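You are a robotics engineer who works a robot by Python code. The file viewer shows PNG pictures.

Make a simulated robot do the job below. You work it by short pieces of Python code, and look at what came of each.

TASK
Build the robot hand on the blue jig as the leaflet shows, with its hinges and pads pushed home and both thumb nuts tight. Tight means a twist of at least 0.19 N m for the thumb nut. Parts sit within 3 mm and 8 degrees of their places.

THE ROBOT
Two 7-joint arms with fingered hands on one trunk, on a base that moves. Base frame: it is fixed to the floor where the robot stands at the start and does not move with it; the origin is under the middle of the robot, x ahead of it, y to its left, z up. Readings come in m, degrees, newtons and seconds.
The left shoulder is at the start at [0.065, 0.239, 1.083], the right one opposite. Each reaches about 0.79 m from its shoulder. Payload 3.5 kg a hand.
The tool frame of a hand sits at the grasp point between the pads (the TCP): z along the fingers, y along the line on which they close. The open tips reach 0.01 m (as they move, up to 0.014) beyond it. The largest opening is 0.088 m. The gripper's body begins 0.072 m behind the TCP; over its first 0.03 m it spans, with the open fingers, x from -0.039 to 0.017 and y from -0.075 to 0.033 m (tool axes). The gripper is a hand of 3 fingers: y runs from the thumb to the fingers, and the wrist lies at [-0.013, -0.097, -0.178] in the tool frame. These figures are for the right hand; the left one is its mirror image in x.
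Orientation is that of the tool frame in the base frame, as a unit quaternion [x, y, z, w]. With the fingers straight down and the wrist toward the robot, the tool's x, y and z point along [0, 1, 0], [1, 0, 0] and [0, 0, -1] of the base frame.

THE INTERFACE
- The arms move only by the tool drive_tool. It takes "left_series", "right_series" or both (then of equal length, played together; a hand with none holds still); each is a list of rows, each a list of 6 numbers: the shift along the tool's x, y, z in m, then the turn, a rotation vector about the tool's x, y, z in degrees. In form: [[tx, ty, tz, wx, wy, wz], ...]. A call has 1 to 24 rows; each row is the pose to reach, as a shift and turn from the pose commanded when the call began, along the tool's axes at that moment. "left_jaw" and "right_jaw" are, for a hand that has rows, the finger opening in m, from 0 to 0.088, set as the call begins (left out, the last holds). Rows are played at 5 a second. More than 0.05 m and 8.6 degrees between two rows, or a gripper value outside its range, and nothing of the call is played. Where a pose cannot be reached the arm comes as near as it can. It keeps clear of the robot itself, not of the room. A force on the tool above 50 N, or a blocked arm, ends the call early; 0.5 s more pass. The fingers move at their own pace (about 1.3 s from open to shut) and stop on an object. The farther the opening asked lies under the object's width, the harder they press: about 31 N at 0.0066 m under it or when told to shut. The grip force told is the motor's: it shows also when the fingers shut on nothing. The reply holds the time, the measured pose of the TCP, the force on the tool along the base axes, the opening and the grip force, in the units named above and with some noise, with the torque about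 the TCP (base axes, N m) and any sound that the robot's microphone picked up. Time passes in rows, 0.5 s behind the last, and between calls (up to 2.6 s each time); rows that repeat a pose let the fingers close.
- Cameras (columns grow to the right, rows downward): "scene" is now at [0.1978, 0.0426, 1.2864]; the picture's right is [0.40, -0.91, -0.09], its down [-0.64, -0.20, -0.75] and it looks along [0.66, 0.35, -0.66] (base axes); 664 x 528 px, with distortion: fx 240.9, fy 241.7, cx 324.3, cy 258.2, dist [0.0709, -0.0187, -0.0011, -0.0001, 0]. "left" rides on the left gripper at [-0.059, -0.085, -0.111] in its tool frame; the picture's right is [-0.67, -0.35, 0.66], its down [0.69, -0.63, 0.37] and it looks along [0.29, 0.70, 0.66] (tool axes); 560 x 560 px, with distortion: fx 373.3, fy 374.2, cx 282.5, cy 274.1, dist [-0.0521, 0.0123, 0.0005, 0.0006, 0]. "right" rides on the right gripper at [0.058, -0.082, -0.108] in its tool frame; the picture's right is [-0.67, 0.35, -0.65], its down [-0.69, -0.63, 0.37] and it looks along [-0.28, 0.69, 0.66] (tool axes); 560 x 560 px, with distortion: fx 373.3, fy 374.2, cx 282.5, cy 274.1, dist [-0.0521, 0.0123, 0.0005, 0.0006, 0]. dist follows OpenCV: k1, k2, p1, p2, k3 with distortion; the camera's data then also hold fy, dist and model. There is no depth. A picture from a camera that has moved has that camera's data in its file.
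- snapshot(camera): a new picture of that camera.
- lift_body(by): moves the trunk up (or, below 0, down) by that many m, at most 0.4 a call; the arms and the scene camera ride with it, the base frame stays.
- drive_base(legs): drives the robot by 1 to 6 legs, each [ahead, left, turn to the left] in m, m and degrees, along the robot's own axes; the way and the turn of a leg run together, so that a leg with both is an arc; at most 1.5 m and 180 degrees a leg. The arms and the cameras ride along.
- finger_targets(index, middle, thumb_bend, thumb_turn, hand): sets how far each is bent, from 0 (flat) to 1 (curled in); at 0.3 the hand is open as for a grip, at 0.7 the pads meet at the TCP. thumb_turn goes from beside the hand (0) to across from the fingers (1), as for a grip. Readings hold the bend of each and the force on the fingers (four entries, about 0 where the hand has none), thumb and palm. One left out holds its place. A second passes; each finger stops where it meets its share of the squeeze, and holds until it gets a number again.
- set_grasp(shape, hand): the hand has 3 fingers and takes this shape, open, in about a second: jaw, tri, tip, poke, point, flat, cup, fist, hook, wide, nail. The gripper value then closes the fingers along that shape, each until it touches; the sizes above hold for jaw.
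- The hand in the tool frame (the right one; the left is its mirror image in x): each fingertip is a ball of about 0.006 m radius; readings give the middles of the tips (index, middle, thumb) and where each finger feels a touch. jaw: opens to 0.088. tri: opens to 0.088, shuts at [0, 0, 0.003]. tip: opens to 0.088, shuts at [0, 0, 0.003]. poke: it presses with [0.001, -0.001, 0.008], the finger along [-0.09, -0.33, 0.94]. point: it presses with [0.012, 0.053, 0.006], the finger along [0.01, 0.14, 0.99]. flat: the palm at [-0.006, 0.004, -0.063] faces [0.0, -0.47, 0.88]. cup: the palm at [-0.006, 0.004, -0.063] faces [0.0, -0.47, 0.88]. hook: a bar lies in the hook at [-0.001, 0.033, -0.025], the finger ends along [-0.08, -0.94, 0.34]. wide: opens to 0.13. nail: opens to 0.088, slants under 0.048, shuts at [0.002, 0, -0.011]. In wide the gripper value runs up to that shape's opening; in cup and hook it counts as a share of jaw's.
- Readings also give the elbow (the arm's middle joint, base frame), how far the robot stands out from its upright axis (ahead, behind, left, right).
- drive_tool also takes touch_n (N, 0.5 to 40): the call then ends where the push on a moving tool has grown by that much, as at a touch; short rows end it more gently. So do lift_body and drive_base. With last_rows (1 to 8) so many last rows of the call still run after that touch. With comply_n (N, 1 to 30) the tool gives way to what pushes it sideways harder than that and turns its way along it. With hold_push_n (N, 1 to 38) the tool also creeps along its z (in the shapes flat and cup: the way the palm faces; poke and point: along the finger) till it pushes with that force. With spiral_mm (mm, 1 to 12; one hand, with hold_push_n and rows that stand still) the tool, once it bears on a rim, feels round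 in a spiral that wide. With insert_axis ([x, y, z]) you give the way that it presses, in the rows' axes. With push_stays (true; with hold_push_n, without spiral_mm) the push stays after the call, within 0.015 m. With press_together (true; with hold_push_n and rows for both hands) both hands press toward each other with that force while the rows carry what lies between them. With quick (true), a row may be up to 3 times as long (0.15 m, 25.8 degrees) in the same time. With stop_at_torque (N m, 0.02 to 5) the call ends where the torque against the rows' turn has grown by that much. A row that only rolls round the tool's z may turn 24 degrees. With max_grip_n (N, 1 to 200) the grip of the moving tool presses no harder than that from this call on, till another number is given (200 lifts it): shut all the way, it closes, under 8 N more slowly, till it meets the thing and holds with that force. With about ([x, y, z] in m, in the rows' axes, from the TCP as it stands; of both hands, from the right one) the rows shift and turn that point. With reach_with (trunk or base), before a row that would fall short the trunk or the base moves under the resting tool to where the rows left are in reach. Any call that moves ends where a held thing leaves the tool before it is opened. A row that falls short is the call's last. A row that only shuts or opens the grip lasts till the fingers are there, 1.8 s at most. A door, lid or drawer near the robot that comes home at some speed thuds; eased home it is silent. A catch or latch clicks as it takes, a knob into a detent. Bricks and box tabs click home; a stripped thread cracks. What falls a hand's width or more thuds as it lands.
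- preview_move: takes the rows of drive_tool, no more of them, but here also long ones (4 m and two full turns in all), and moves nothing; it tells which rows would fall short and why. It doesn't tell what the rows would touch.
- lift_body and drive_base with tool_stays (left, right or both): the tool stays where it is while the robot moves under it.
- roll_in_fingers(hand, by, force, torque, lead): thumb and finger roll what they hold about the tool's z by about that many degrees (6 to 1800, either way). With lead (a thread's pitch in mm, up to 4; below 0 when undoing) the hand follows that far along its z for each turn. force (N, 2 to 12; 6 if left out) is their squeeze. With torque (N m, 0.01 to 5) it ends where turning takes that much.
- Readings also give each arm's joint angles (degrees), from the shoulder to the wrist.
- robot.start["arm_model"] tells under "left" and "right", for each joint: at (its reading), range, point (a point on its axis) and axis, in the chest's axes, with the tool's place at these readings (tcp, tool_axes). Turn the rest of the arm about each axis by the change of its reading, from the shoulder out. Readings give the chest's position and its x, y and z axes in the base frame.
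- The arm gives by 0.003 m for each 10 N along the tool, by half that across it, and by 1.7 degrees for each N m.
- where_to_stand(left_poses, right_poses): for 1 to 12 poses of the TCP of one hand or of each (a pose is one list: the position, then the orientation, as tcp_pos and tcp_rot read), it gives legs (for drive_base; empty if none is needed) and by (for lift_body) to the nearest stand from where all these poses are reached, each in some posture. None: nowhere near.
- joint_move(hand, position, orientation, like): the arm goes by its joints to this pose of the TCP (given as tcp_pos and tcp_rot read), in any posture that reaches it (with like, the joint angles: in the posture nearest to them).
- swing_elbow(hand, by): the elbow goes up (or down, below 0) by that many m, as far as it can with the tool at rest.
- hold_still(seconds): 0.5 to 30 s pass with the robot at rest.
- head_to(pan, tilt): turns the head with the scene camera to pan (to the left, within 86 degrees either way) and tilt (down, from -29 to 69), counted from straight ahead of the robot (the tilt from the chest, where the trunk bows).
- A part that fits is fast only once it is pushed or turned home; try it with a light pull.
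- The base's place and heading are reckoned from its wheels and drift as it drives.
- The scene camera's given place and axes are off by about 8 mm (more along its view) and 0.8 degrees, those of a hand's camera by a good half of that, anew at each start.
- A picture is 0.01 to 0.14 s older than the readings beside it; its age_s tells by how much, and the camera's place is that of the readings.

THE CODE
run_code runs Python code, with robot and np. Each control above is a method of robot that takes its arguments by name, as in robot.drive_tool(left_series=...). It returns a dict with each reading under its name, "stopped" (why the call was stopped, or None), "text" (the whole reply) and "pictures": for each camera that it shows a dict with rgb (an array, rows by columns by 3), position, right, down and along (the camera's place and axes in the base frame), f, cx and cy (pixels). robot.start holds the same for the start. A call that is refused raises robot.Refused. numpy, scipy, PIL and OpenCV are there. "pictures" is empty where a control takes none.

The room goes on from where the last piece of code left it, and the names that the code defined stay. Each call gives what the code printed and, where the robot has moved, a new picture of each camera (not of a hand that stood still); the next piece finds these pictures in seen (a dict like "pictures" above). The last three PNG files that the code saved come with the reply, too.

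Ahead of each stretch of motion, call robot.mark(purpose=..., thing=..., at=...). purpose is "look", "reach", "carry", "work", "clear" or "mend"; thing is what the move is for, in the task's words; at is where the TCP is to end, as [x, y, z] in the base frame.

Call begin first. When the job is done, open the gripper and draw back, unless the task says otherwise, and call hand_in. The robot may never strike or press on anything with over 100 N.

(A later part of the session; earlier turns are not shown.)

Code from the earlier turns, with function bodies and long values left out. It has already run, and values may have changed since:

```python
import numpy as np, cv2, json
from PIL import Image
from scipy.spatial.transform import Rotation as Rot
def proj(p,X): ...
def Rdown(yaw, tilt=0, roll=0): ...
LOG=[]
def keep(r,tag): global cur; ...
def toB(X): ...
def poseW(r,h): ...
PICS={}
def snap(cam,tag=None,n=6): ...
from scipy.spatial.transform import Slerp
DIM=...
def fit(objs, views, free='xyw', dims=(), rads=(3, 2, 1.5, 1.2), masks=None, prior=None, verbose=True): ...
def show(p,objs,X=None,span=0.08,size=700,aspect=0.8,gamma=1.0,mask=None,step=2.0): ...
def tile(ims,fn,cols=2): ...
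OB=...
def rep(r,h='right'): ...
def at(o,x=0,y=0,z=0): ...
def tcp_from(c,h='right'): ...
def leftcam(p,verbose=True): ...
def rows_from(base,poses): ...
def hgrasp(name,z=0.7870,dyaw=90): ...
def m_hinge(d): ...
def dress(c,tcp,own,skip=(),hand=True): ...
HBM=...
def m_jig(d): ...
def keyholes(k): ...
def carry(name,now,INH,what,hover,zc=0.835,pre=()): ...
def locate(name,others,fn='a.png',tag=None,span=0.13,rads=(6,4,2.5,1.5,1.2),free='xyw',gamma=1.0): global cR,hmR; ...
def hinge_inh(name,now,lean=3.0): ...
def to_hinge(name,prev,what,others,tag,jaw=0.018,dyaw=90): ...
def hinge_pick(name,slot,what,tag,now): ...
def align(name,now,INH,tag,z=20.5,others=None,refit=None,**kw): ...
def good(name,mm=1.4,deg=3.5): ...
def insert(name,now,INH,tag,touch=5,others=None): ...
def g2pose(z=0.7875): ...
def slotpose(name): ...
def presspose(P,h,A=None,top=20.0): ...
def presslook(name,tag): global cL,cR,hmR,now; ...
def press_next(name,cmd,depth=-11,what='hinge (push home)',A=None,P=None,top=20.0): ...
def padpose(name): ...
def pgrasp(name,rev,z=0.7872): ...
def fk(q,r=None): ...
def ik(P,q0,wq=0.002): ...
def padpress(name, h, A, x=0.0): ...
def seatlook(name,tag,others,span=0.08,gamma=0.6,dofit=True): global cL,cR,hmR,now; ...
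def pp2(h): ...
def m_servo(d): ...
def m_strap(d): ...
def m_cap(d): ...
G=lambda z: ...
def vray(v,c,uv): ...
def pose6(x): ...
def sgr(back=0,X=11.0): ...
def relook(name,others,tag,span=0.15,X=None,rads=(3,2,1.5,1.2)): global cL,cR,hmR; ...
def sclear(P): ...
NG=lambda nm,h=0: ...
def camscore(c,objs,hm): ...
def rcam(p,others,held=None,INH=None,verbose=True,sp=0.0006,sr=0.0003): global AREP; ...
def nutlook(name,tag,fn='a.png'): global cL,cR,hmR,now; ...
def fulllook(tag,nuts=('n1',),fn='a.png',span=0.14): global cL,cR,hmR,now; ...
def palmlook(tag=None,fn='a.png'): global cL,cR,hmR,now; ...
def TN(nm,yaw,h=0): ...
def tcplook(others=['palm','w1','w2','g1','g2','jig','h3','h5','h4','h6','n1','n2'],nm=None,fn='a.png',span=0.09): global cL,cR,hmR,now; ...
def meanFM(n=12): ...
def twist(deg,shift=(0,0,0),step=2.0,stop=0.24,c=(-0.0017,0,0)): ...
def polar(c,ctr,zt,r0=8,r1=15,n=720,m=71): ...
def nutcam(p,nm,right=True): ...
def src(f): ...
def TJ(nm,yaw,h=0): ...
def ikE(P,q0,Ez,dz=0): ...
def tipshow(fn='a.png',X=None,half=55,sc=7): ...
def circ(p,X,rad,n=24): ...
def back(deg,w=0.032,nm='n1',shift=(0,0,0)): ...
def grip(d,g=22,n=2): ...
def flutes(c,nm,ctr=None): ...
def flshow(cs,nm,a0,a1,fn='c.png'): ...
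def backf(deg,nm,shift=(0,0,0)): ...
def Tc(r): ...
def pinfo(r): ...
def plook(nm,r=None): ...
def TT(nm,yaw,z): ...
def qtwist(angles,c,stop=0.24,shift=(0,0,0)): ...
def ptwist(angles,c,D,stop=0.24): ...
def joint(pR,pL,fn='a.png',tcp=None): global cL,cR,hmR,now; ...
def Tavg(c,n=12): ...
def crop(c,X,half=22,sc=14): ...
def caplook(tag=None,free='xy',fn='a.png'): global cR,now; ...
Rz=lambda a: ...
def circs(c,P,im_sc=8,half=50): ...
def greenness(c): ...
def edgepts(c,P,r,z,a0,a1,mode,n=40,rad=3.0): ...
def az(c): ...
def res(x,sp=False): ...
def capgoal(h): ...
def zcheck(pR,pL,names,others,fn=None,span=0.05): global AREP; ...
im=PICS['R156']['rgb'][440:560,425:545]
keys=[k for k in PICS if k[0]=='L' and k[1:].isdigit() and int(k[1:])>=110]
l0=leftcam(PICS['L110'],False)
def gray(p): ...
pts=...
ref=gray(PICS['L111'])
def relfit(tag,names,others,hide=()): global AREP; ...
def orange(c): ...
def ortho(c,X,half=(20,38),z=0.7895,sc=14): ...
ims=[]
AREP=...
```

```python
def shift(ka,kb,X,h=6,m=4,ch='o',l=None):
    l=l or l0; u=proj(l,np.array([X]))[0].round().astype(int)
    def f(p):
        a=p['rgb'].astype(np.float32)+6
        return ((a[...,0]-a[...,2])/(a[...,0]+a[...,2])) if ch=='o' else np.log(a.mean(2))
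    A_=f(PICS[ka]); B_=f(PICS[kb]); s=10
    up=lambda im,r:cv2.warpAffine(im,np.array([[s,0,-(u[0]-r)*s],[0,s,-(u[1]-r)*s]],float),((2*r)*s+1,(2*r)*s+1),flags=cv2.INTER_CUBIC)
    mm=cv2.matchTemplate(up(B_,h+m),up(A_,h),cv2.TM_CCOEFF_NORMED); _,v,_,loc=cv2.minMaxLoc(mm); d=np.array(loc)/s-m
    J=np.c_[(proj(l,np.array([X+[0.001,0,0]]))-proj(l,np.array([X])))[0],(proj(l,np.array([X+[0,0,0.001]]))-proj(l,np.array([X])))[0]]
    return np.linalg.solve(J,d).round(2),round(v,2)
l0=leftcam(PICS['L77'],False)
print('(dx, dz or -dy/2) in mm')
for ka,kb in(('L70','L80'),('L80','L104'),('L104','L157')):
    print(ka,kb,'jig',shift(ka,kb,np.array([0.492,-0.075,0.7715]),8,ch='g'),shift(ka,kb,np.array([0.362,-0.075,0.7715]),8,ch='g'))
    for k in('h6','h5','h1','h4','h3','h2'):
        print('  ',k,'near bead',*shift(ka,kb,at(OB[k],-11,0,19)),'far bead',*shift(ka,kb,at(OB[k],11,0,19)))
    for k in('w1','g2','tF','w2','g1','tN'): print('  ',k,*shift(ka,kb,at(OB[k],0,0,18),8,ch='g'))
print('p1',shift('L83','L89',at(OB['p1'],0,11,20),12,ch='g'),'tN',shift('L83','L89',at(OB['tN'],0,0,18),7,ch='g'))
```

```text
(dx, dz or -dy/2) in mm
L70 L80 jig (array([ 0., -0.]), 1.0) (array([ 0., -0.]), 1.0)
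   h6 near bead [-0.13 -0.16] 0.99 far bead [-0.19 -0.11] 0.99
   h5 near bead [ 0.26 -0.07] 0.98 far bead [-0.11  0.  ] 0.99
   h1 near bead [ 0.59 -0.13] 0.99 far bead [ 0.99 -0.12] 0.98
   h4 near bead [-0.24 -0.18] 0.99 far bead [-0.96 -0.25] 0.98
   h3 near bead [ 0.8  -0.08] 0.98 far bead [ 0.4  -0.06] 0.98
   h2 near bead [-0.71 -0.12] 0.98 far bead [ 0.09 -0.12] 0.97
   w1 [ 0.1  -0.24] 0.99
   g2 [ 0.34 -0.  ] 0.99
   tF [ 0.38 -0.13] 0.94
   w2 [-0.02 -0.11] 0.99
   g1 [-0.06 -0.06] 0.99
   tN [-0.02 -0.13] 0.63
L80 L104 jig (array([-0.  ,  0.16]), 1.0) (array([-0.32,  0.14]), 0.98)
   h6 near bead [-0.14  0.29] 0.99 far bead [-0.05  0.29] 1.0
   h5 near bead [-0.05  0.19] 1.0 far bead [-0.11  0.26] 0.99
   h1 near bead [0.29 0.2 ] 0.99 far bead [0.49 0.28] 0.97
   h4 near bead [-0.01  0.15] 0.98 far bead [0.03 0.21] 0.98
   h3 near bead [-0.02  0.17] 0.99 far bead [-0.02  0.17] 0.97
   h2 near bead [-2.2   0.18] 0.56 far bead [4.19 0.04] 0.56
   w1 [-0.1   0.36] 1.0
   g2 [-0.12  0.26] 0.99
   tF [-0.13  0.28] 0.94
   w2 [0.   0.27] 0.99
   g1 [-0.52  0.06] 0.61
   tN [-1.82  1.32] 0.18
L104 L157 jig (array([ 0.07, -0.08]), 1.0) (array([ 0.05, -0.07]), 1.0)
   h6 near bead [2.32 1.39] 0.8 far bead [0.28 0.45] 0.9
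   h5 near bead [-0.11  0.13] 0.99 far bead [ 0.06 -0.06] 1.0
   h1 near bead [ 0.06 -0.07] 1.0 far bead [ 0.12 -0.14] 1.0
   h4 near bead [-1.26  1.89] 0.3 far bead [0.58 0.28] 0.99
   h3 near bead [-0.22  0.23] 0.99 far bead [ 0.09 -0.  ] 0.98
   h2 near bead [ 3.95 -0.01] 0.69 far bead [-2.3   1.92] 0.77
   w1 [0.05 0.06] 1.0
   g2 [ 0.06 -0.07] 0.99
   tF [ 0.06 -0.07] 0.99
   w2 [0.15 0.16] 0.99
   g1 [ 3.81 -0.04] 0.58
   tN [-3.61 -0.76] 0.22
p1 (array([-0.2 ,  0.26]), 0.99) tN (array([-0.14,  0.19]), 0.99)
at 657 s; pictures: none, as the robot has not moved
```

```python
for kb in('L71','L72','L73','L74','L75','L76','L77','L80'):
    s=kb+' '+str((PICS['R'+kb[1:]]['tcp'][0]*1000).round(0))+' '
    for n,X,ch,h in(('h4n',at(OB['h4'],-11,0,19),'o',6),('h4f',at(OB['h4'],11,0,19),'o',6),('w2near',at(OB['w2'],-22,9,18),'g',5),('w2',at(OB['w2'],0,0,18),'g',8),('w2far',at(OB['w2'],22,-9,18),'g',5),('h3n',at(OB['h3'],-11,0,19),'o',5),('h3f',at(OB['h3'],11,0,19),'o',5),('g1',at(OB['g1'],0,0,18),'g',7),('h2n',at(OB['h2'],-11,0,19),'o',4),('h2f',at(OB['h2'],11,0,19),'o',4)):
        d,v=shift('L70',kb,X,h,ch=ch); s+=' %s %s'%(n,'%5.2f'%d[0] if v>0.9 else '  ?  ')
    print(s)
ims=[]
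for k in('L70','L72','L73','L74','L75','L77'):
    l=leftcam(PICS[k],False); ims.append(ortho(l,np.array([0.3845,0.03]),half=(16,80),z=0.7895,sc=8))
Image.fromarray(np.vstack(ims)).save('a.png')
```

```text
L71 [378. -19. 798.]  h4n  0.56 h4f  0.50 w2near  0.57 w2  0.57 w2far  0.71 h3n  0.48 h3f   ?   g1 -0.00 h2n   ?   h2f   ?  
L72 [382. -21. 799.]  h4n  0.93 h4f  0.86 w2near  0.72 w2  0.87 w2far  1.09 h3n  0.92 h3f  0.92 g1  0.80 h2n   ?   h2f   ?  
L73 [381.  28. 799.]  h4n  1.06 h4f  1.10 w2near  1.02 w2  1.42 w2far  1.06 h3n   ?   h3f   ?   g1   ?   h2n   ?   h2f   ?  
L74 [381.  84. 799.]  h4n   ?   h4f   ?   w2near -0.36 w2   ?   w2far   ?   h3n   ?   h3f   ?   g1   ?   h2n   ?   h2f   ?  
L75 [463.  87. 799.]  h4n  0.37 h4f -0.16 w2near  0.05 w2  0.86 w2far  1.54 h3n  1.80 h3f  1.43 g1  0.85 h2n  0.24 h2f  1.10
L76 [464.  29. 799.]  h4n  0.85 h4f  0.00 w2near  0.08 w2  0.95 w2far  1.68 h3n  1.95 h3f  1.40 g1  0.98 h2n  0.33 h2f  1.19
L77 [466. -19. 800.]  h4n  1.04 h4f  0.33 w2near  0.29 w2  1.29 w2far  1.90 h3n  2.14 h3f  1.66 g1  1.30 h2n  0.51 h2f  1.36
L80 [393. -59. 815.]  h4n -0.24 h4f -0.96 w2near -0.82 w2 -0.02 w2far  0.65 h3n  0.80 h3f  0.39 g1 -0.06 h2n -0.81 h2f  0.13
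at 657 s; pictures: a.png
```

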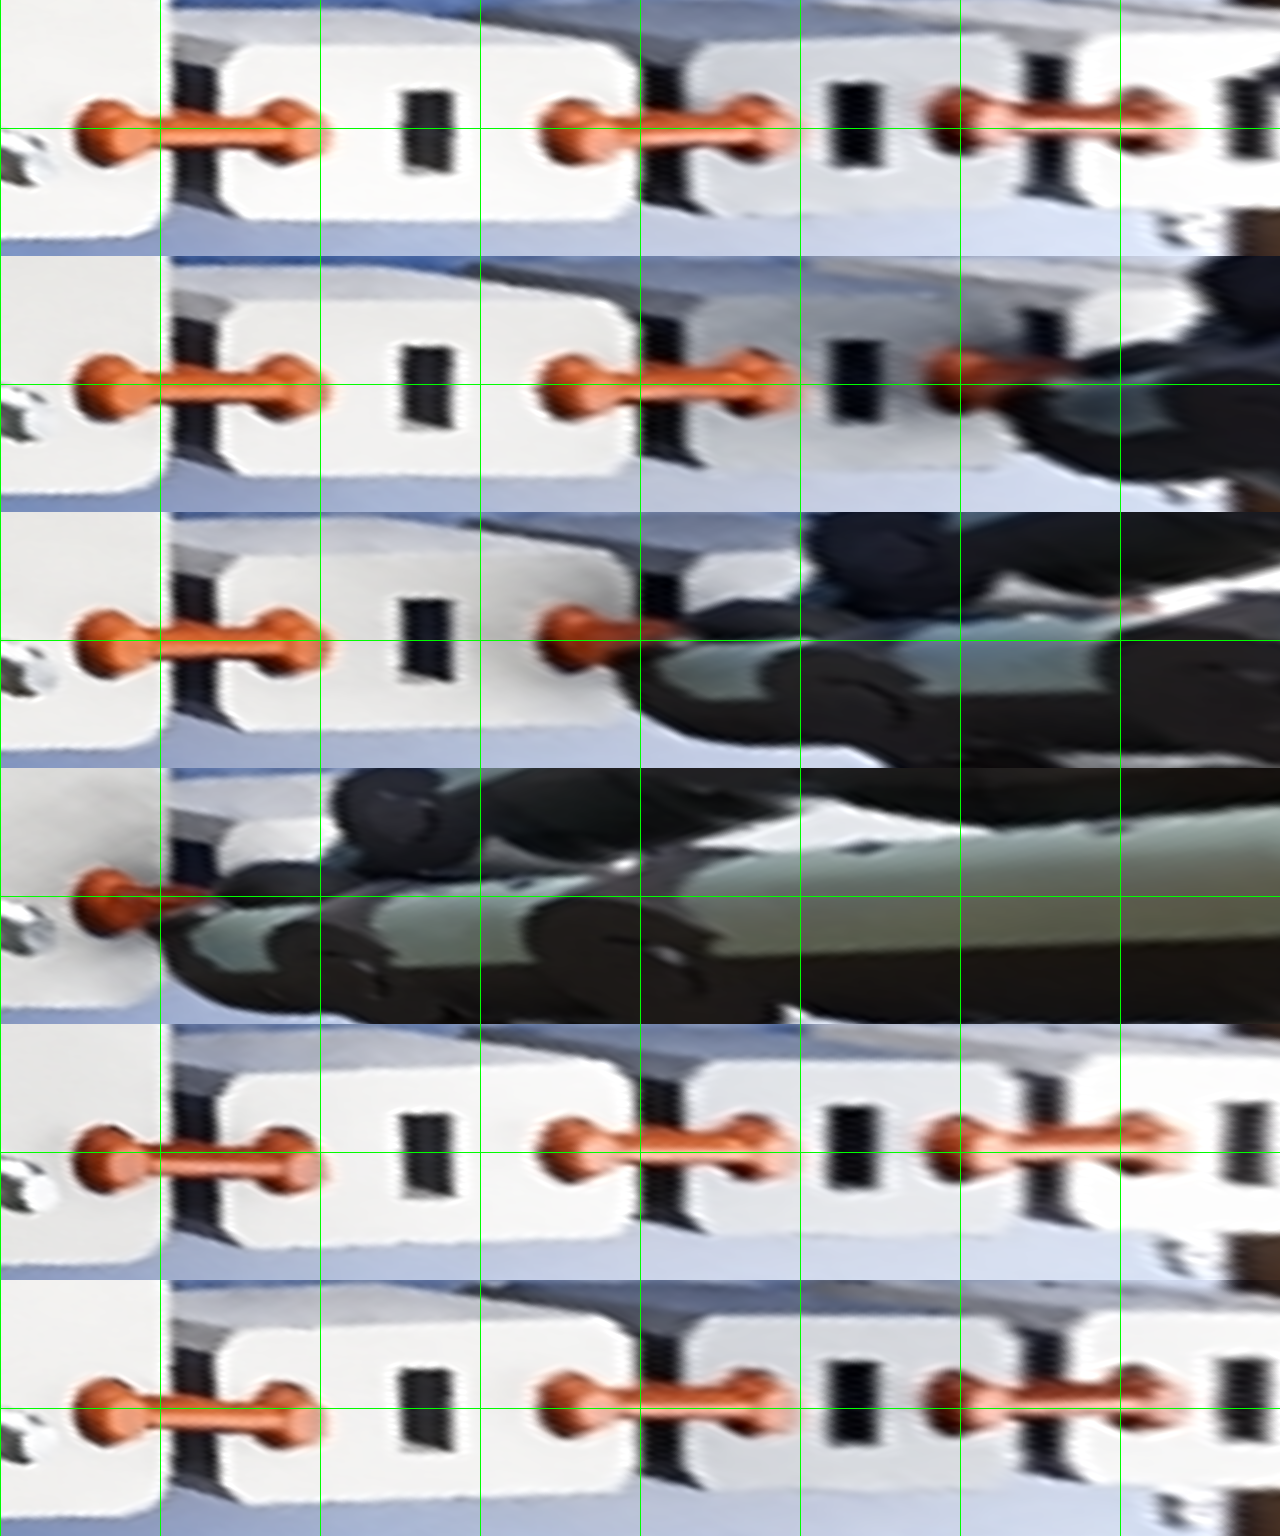

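```python
ims=[]
# hinge and pad held in the air: two-view fit with the 20 / 20.55 mm models
for tag,k,zz in(('44','h6',None),('80','p1',None)):
    kA=AREP; hid={q:OB.pop(q) for q in('servo','strap','n1','n2','cap','p2')}
    try:
        print(tag,(PICS['R'+tag]['tcp'][0]*1000).round(0))
    finally: OB.update(hid); AREP=kA
for k in [k for k in PICS if k[0]=='R' and k[1:].isdigit() and 39<=int(k[1:])<=50]: print(k,(PICS[k]['tcp'][0]*1000).round(0),'L'+k[1:] in PICS)
kA=AREP
for tag,k in(('89','h5'),('89','h1'),('99','h5'),('83','h1')):
    c,hm=rcam(PICS['R'+tag],['jig','w1','w2','g1','tN','g2','palm'],verbose=False)
    X=at(OB[k],0,0,6); im=crop(c,X,32,12); im=(255*(im/255.)**0.6).astype(np.uint8); u=proj(c,np.array([X]))[0]
    for z,col in((0,(0,255,0)),(2,(255,0,255))):
        Q=np.array([at(OB[k],x,-1.6 if at(OB[k],0,-1.6,0)[0]<at(OB[k],0,1.6,0)[0] else 1.6,z) for x in np.linspace(-2.5,2.5,5)])
        for p in (proj(c,Q)-u+32)*12: cv2.circle(im,(int(p[0]),int(p[1])),2,col,-1)
    ims.append(im)
AREP=kA
tile(ims,'a.png')
```

```text
44 [466.  28. 814.]
80 [393. -59. 815.]
R39 [468.  88. 815.] True
R40 [468.  86. 810.] True
R41 [467.  86. 802.] True
R42 [ 499. -211.  805.] True
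R43 [ 499. -212.  786.] False
R44 [466.  28. 814.] True
R45 [467.  27. 801.] True
R46 [595. -63. 806.] True
R47 [594. -65. 807.] False
R48 [596. -65. 789.] True
R49 [470. -19. 816.] True
R50 [469. -20. 813.] True
at 657 s; pictures: a.png
```

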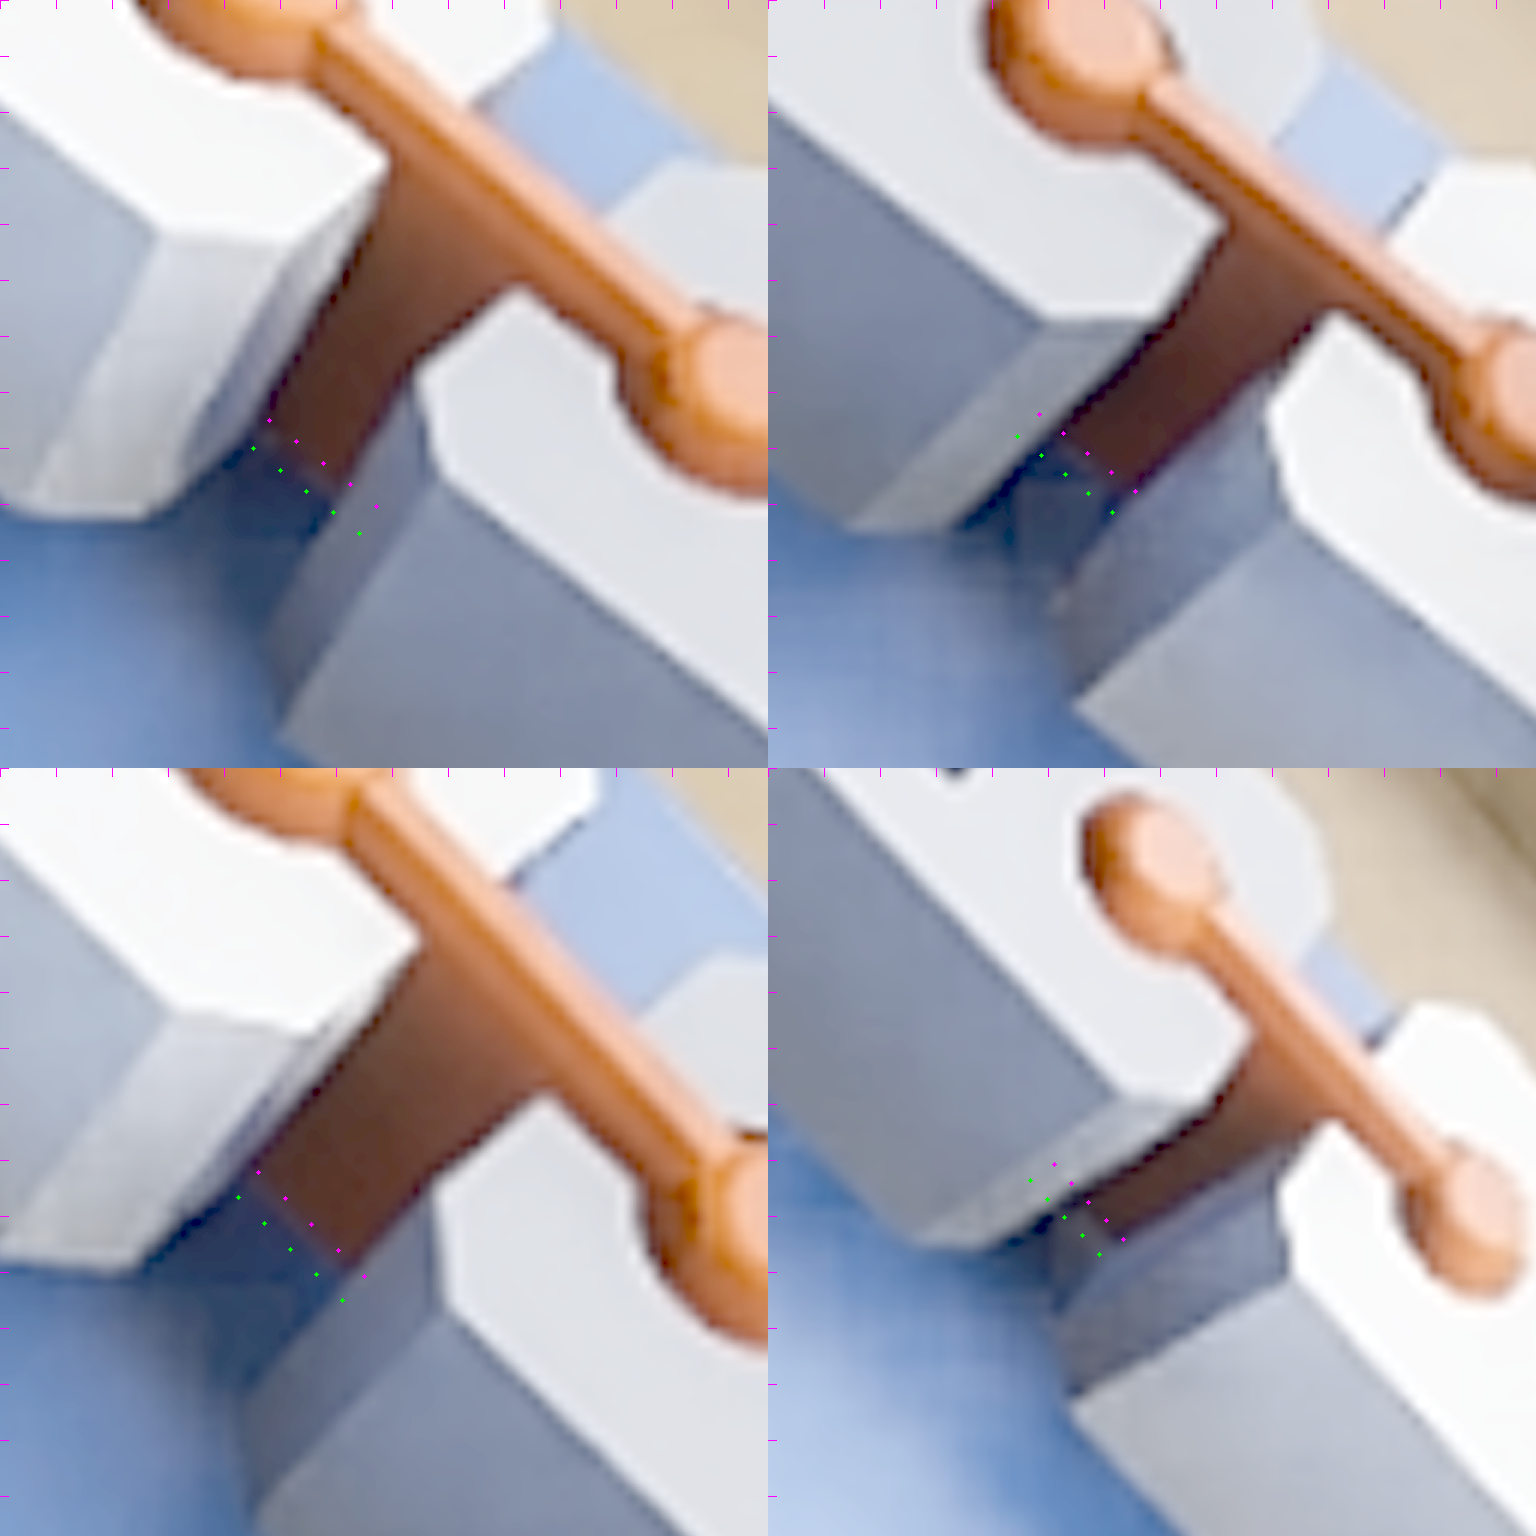

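```python
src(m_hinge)
kA=AREP; hid={q:OB.pop(q) for q in('servo','strap','n1','n2','cap','p1','p2','h1','h2','h3','h4','h5','h6')}; curS=cur; ims=[]
try:
    for tag,k,li in(('39','h6',42),('44','h5',47)):
        cur=LOG[li][1]
        c,hm=rcam(PICS['R'+tag],['jig','w1','w2','g1','tN','g2','palm'],verbose=False); t=tcp_from(c); l=leftcam(PICS['L'+tag],False)
        c1=dress(c,t,True); c2=dress(l,t,False)
        for H in(18,19,20,21):
            DIM['hinge']['H']=H; o=['hinge',(np.r_[t[0][:2],t[0][2]-0.0195+(20-H)*0.0005],hid[k][1][1])]
            fit([o],[c1,c2],'xyzuvw',masks=[HBM,None],rads=(6,4,3,2),verbose=False); print(tag,H,end=' '); fit([o],[c1,c2],'xyzuvw',masks=[HBM,None],rads=(2.5,2.5))
            if H==20: ims+=[show(c1,[o],span=0.05,size=600,mask=HBM),show(c2,[o],span=0.05,size=600)]
finally:
    DIM['hinge']['H']=20; OB.update(hid); AREP=kA; cur=curS
tile(ims,'a.png')
```

```text
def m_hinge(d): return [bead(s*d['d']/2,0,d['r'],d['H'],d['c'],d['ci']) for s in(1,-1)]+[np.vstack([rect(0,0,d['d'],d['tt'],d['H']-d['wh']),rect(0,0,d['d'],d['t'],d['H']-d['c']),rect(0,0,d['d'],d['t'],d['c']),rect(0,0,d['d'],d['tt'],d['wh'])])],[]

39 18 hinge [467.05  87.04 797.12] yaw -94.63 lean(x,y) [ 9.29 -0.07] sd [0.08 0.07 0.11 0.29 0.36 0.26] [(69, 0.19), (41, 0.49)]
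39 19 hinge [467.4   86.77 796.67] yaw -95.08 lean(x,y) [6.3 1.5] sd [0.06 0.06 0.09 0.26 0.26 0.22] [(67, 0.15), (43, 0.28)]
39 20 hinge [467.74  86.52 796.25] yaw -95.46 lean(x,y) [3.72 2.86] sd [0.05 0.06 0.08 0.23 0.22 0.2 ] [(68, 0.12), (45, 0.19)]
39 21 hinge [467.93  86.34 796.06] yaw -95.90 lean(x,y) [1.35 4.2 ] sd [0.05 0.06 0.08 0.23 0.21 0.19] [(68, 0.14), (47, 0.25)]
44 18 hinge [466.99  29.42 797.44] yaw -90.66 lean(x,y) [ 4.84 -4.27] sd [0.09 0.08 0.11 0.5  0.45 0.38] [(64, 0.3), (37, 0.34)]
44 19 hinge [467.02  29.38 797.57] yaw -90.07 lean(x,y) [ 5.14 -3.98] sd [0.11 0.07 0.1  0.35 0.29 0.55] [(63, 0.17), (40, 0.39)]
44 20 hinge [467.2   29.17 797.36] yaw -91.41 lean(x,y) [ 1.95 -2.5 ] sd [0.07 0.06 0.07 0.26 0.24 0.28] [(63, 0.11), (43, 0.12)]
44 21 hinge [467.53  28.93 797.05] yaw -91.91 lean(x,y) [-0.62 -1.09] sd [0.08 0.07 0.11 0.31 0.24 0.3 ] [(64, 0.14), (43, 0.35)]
at 657 s; pictures: a.png
```

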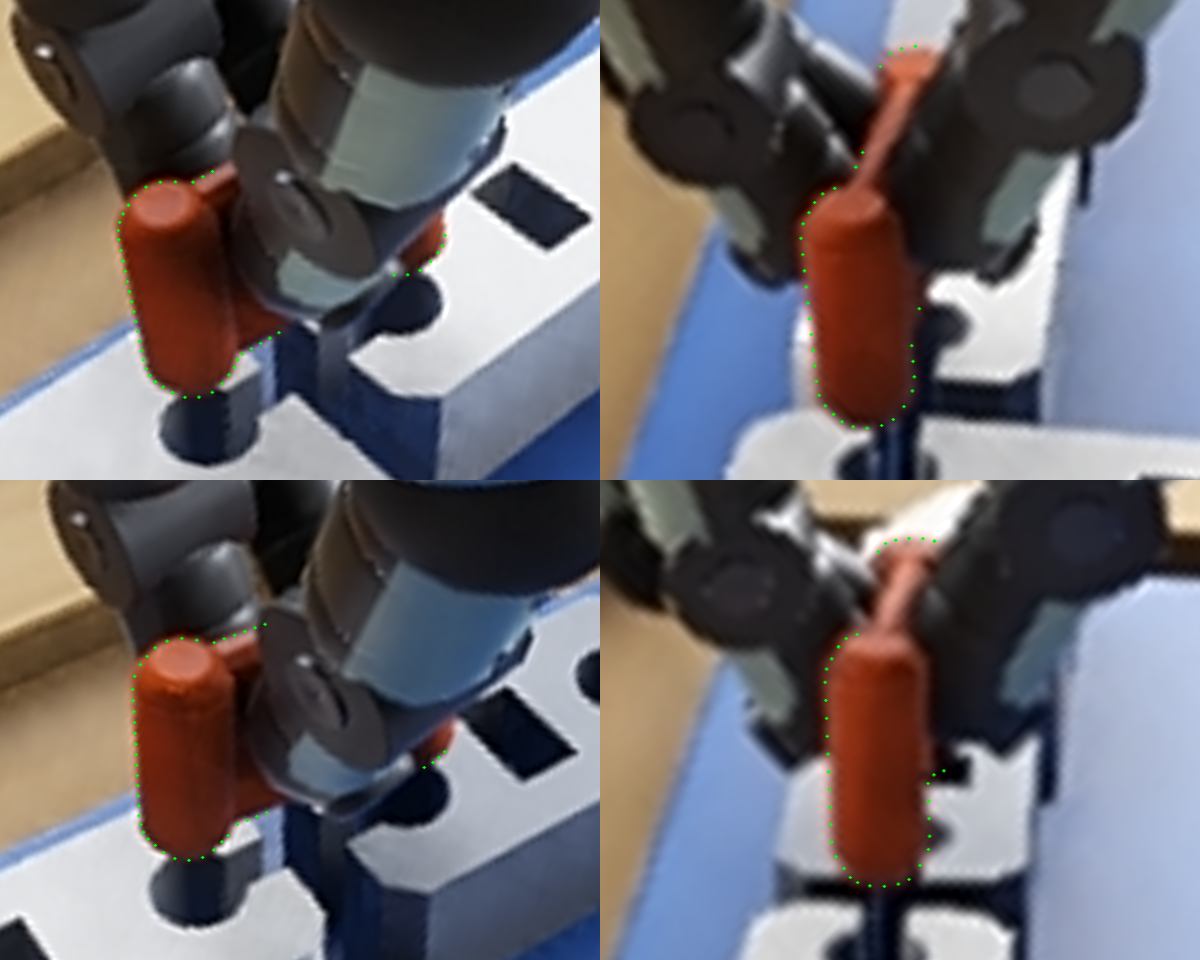

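```python
bR=poseW(cur,'right'); bL=poseW(cur,'left')
eR=(bR[0]+[-0.07,-0.11,0.05],Rdown(25)); eL=(bL[0]+[-0.08,0.07,0.085],bL[1])
ss=[0.08,0.26,0.5,0.74,0.92,1.0]; sl=Slerp([0,1],Rot.from_matrix([bR[1],eR[1]]))
plR=[(bR[0]+(eR[0]-bR[0])*s,sl(s).as_matrix()) for s in ss]
plL=[(bL[0]+(eL[0]-bL[0])*np.array([s,s*s,s**0.75]),bL[1]) for s in ss]
rR=rows_from(bR,plR); rL=rows_from(bL,plL)
pv=robot.preview_move(left_series=rL,right_series=rR); print(pv['text'][:300])
if pv['text'].startswith('every row is in reach'):
    robot.mark(purpose='clear',thing='robot hand on the blue jig',at=list(toB(eR[0])))
    r=keep(robot.drive_tool(left_series=rL,right_series=rR,left_jaw=0.08,right_jaw=0.08),'draw back'); rep(r); rep(r,'left')
    pS=snap('scene','S158',10); pR=snap('right','R158',10); pL=snap('left','L158',10)
    Image.fromarray(pS['rgb'][120:400,0:520]).resize((1560,840),Image.LANCZOS).save('a.png')
    Image.fromarray(PICS['S2']['rgb']).resize((1328,1056),Image.LANCZOS).save('b.png')
```

```text
right hand would fall short: row 6 (row 6: joint 4 at its end (1 is at the shoulder); short by 0.008 m and 1.0 degrees; the last pose is in reach with the trunk moved by 0.05 m; with reach_with the robot looks for a place from which the rows are in reach)
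left fingertips at the last pose, as now ben
at 657 s; pictures: scene
```

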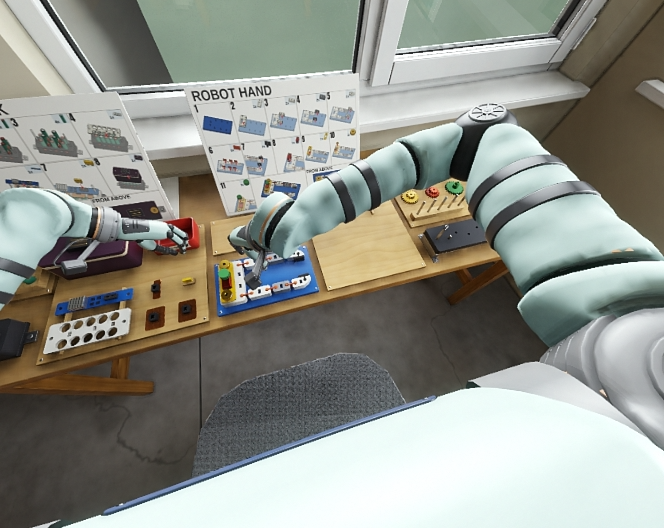

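```python
eR=(bR[0]+[0.02,-0.16,0.035],Rdown(45)); sl=Slerp([0,1],Rot.from_matrix([bR[1],eR[1]]))
plR=[(bR[0]+(eR[0]-bR[0])*s,sl(s).as_matrix()) for s in ss]; rR=rows_from(bR,plR)
pv=robot.preview_move(left_series=rL,right_series=rR); print(pv['text'][:200])
if pv['text'].startswith('every row is in reach'):
    robot.mark(purpose='clear',thing='robot hand on the blue jig',at=list(toB(eR[0])))
    r=keep(robot.drive_tool(left_series=rL,right_series=rR,left_jaw=0.08,right_jaw=0.08),'draw back'); rep(r); rep(r,'left')
    pS=snap('scene','S158',10); pR=snap('right','R158',10); pL=snap('left','L158',10)
    Image.fromarray(pS['rgb'][120:400,0:520]).resize((1560,840),Image.LANCZOS).save('a.png')
    Image.fromarray(PICS['S4']['rgb']).resize((1328,1056),Image.LANCZOS).save('b.png')
```

```text
every row is in reach
left fingertips at the last pose, as now bent (base frame): [[0.402, 0.798, 0.928], [0.415, 0.803, 0.928], [0.4, 0.815, 0.927]]
right fingertips at the last pose, as now bent (ba
t 659.4 stop: None | tcp [ 433.4 -111.2  920. ] yaw 45.09 lean [-0.12 -0.46] F [-0.6 -0.3 -0.1] M [0. 0. 0.] w 0.0778 grip 0.0 
   ff [0.0, 0.1, 0.0, 0.0, 0.1, 0.0] tips [[0.1, 45.8, 3.2], [-7.7, -2.3, -40.3], [0.0, -46.8, 2.3]] q [85.4, 69.8, -85.7, 129.0, 70.7, -52.7, 61.3]
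   extra {"left joints allow a turn about the tool's z of": [60.0, -130.0], "right joints allow a turn about the tool's z of": [70.0, -130.0]}
t 659.4 stop: None | tcp [420.2 283.6 929.7] yaw -81.98 lean [ 1.04 -7.71] F [-0.1 -0.2 -0.1] M [-0.02  0.01  0.02] w 0.081 grip 0.1 
   ff [0.0, 0.0, 0.0, 0.0, 0.0, 0.0] tips [[-5.1, 46.0, 2.9], [8.6, 45.7, 4.5], [0.3, -46.5, 3.0]] q [25.2, 73.9, -14.8, 108.6, 136.6, -82.5, -33.6]
   extra {"left joints allow a turn about the tool's z of": [60.0, -130.0], "right joints allow a turn about the tool's z of": [70.0, -130.0]}
at 659 s; pictures: scene, right, left, a.png, b.png
```

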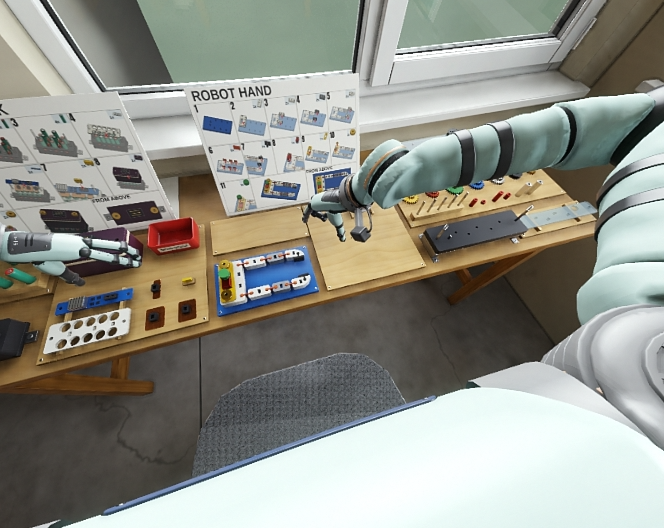

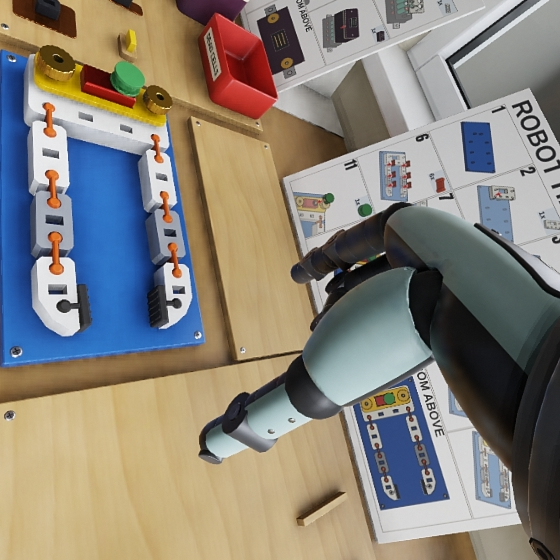

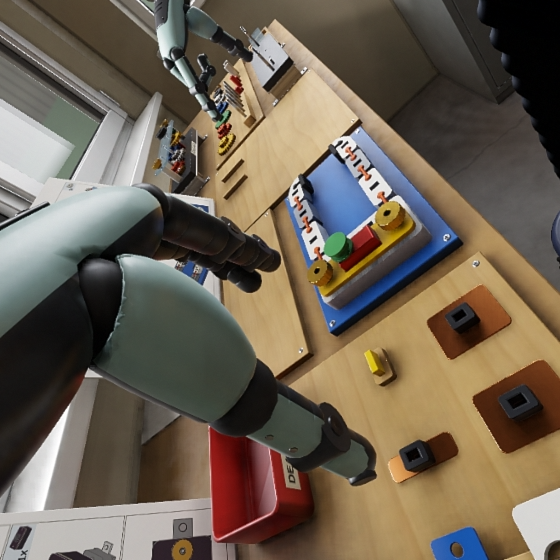

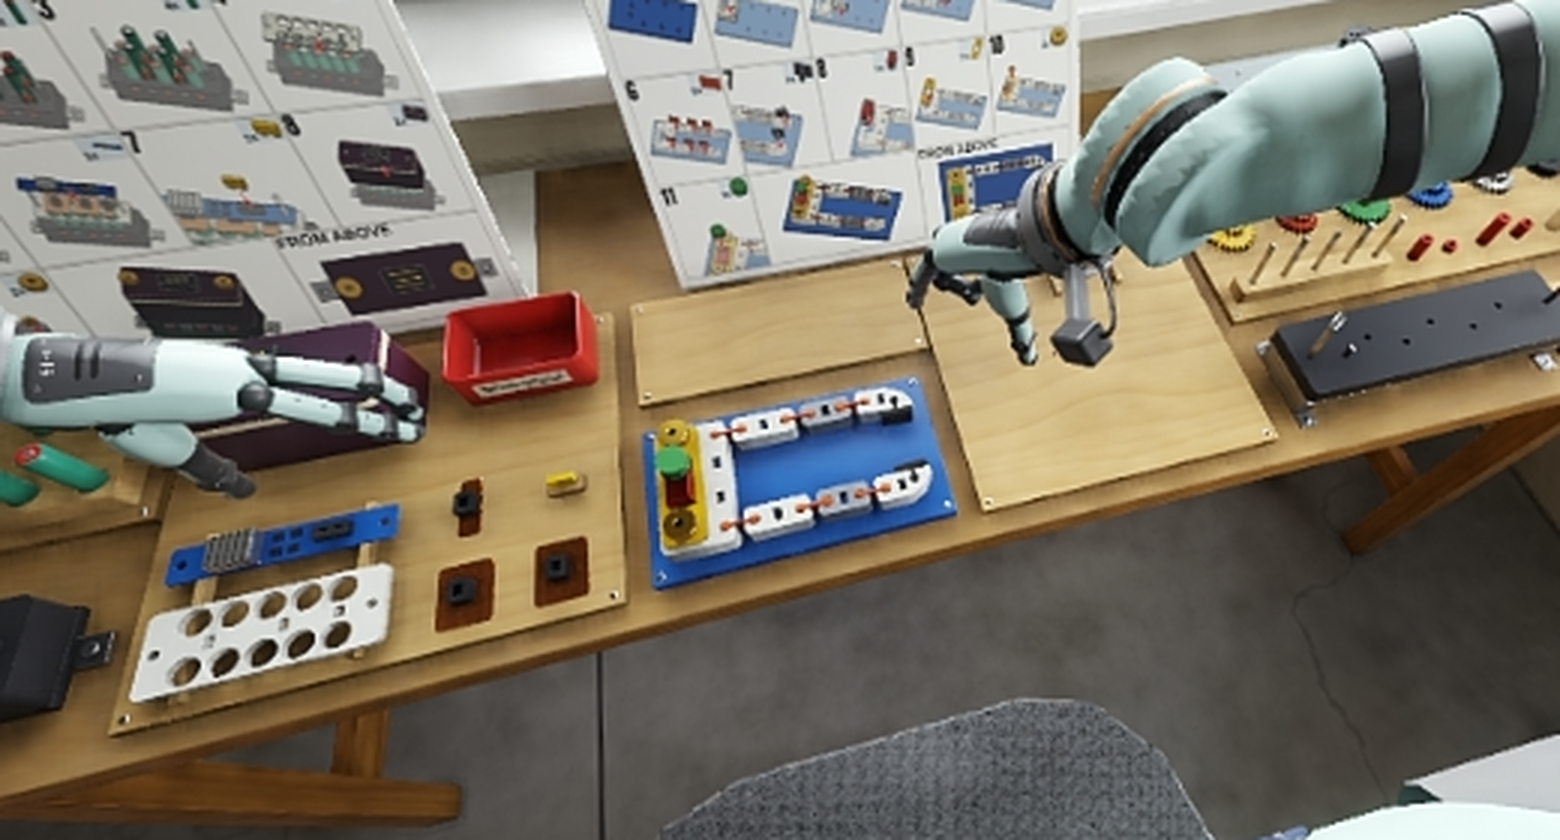

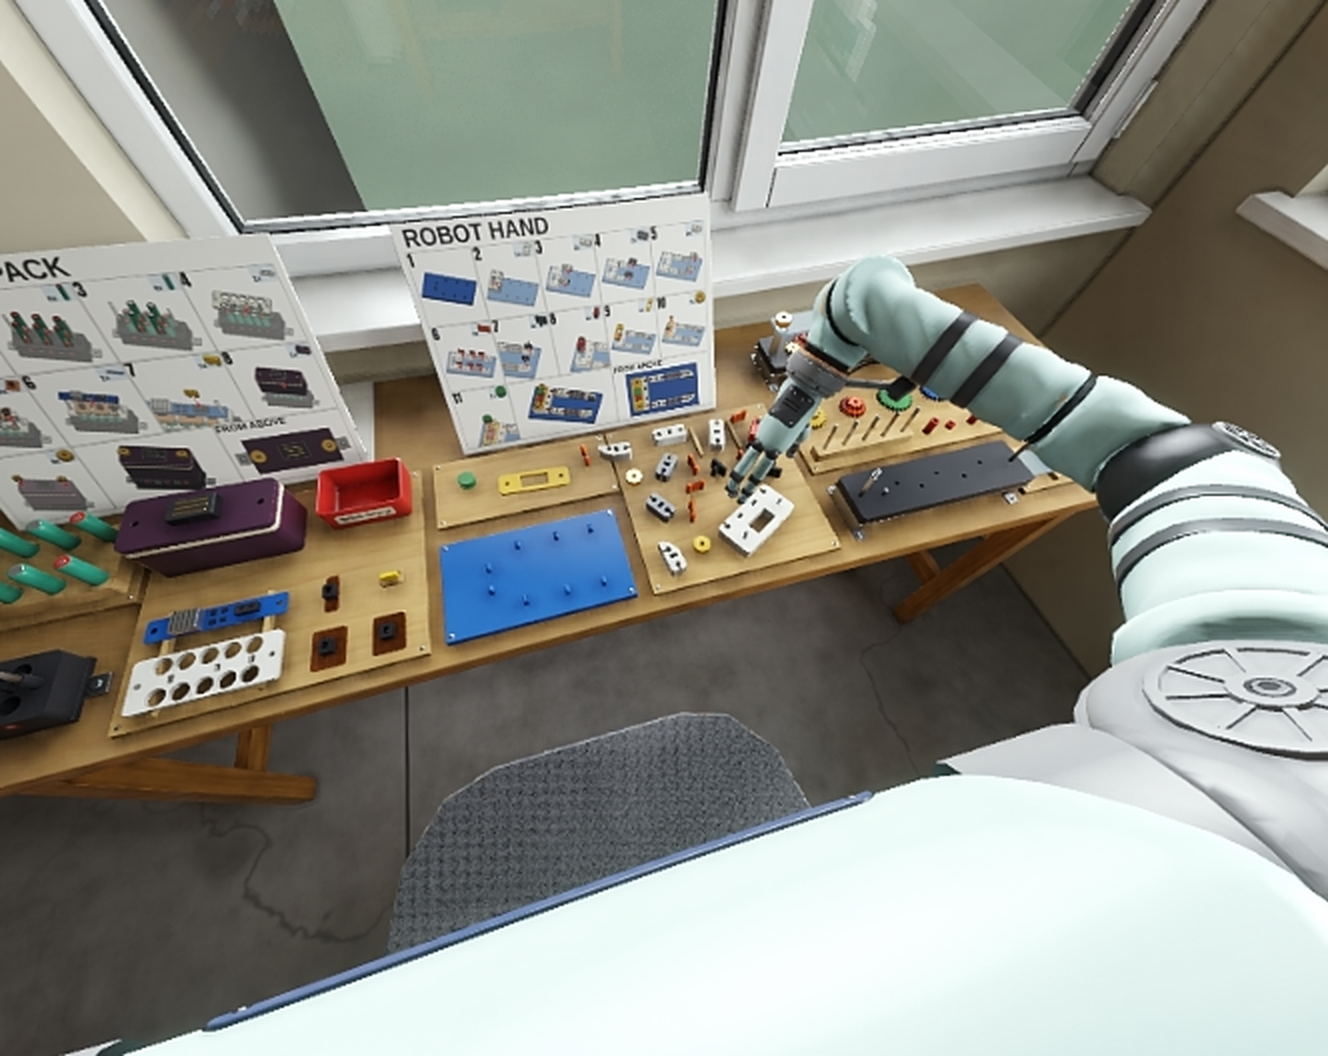

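```python
c,hm=rcam(pR,['jig','palm','w1','w2','g1','g2','tF','tN'])
a=ortho(c,np.array([0.425,0.037]),half=(70,125),z=0.7895,sc=5)
# leaflet plane, rectified
ys=np.arange(-0.075,-0.245,-1/7400.); ss_=np.arange(0.105,0.0,-1/7400.)
G=np.stack([0.6597+ss_[:,None]*0.503+0*ys,0*ss_[:,None]+ys,0.7762+ss_[:,None]*0.864+0*ys],-1).reshape(-1,3)
uv=proj(c,G).astype(np.float32); b=cv2.remap(c['rgb'],uv[:,0].reshape(len(ss_),-1),uv[:,1].reshape(len(ss_),-1),cv2.INTER_CUBIC)
w=min(a.shape[1],b.shape[1]); Image.fromarray(np.vstack([a[:,:w],b[:,:w]])).save('a.png')
```

```text
cam vs reported [-0.8  0.9 -0.1 -1.  -5.   0.3] start [0.  1.  0.5] score 0.77
at 659 s; pictures: a.png
```

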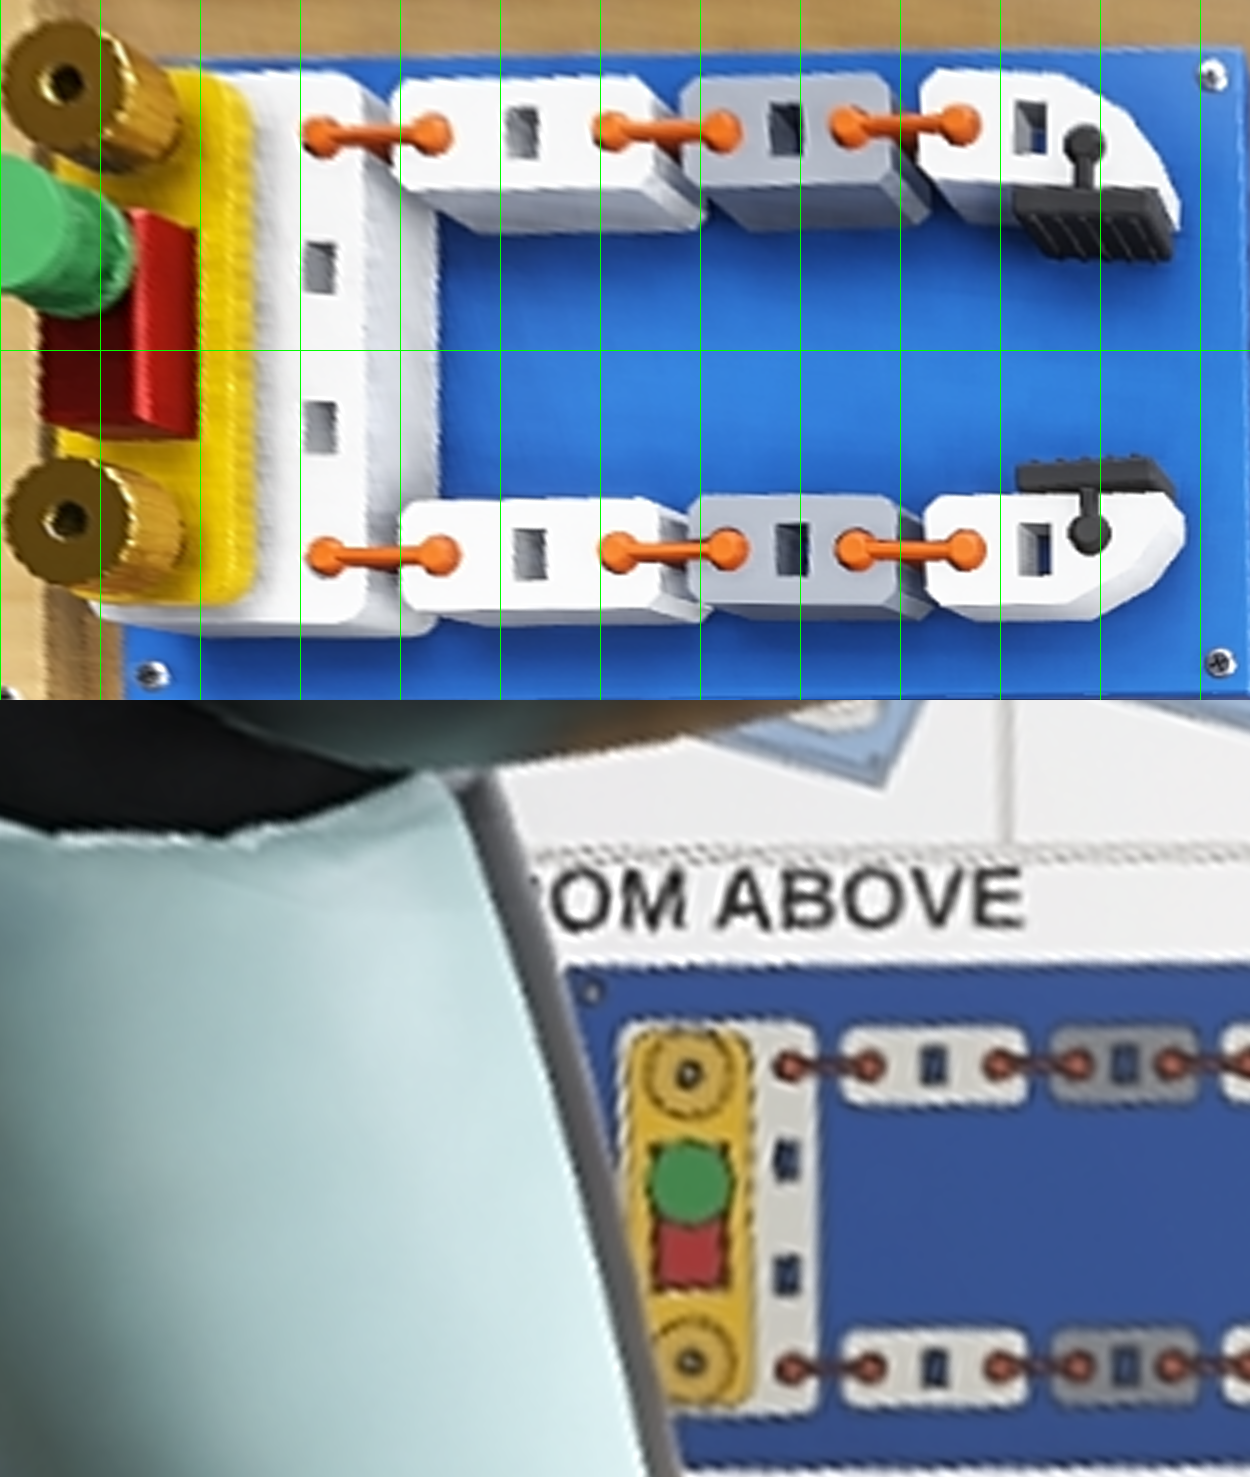

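Request:
hand_in()

```text
Handed in.
```

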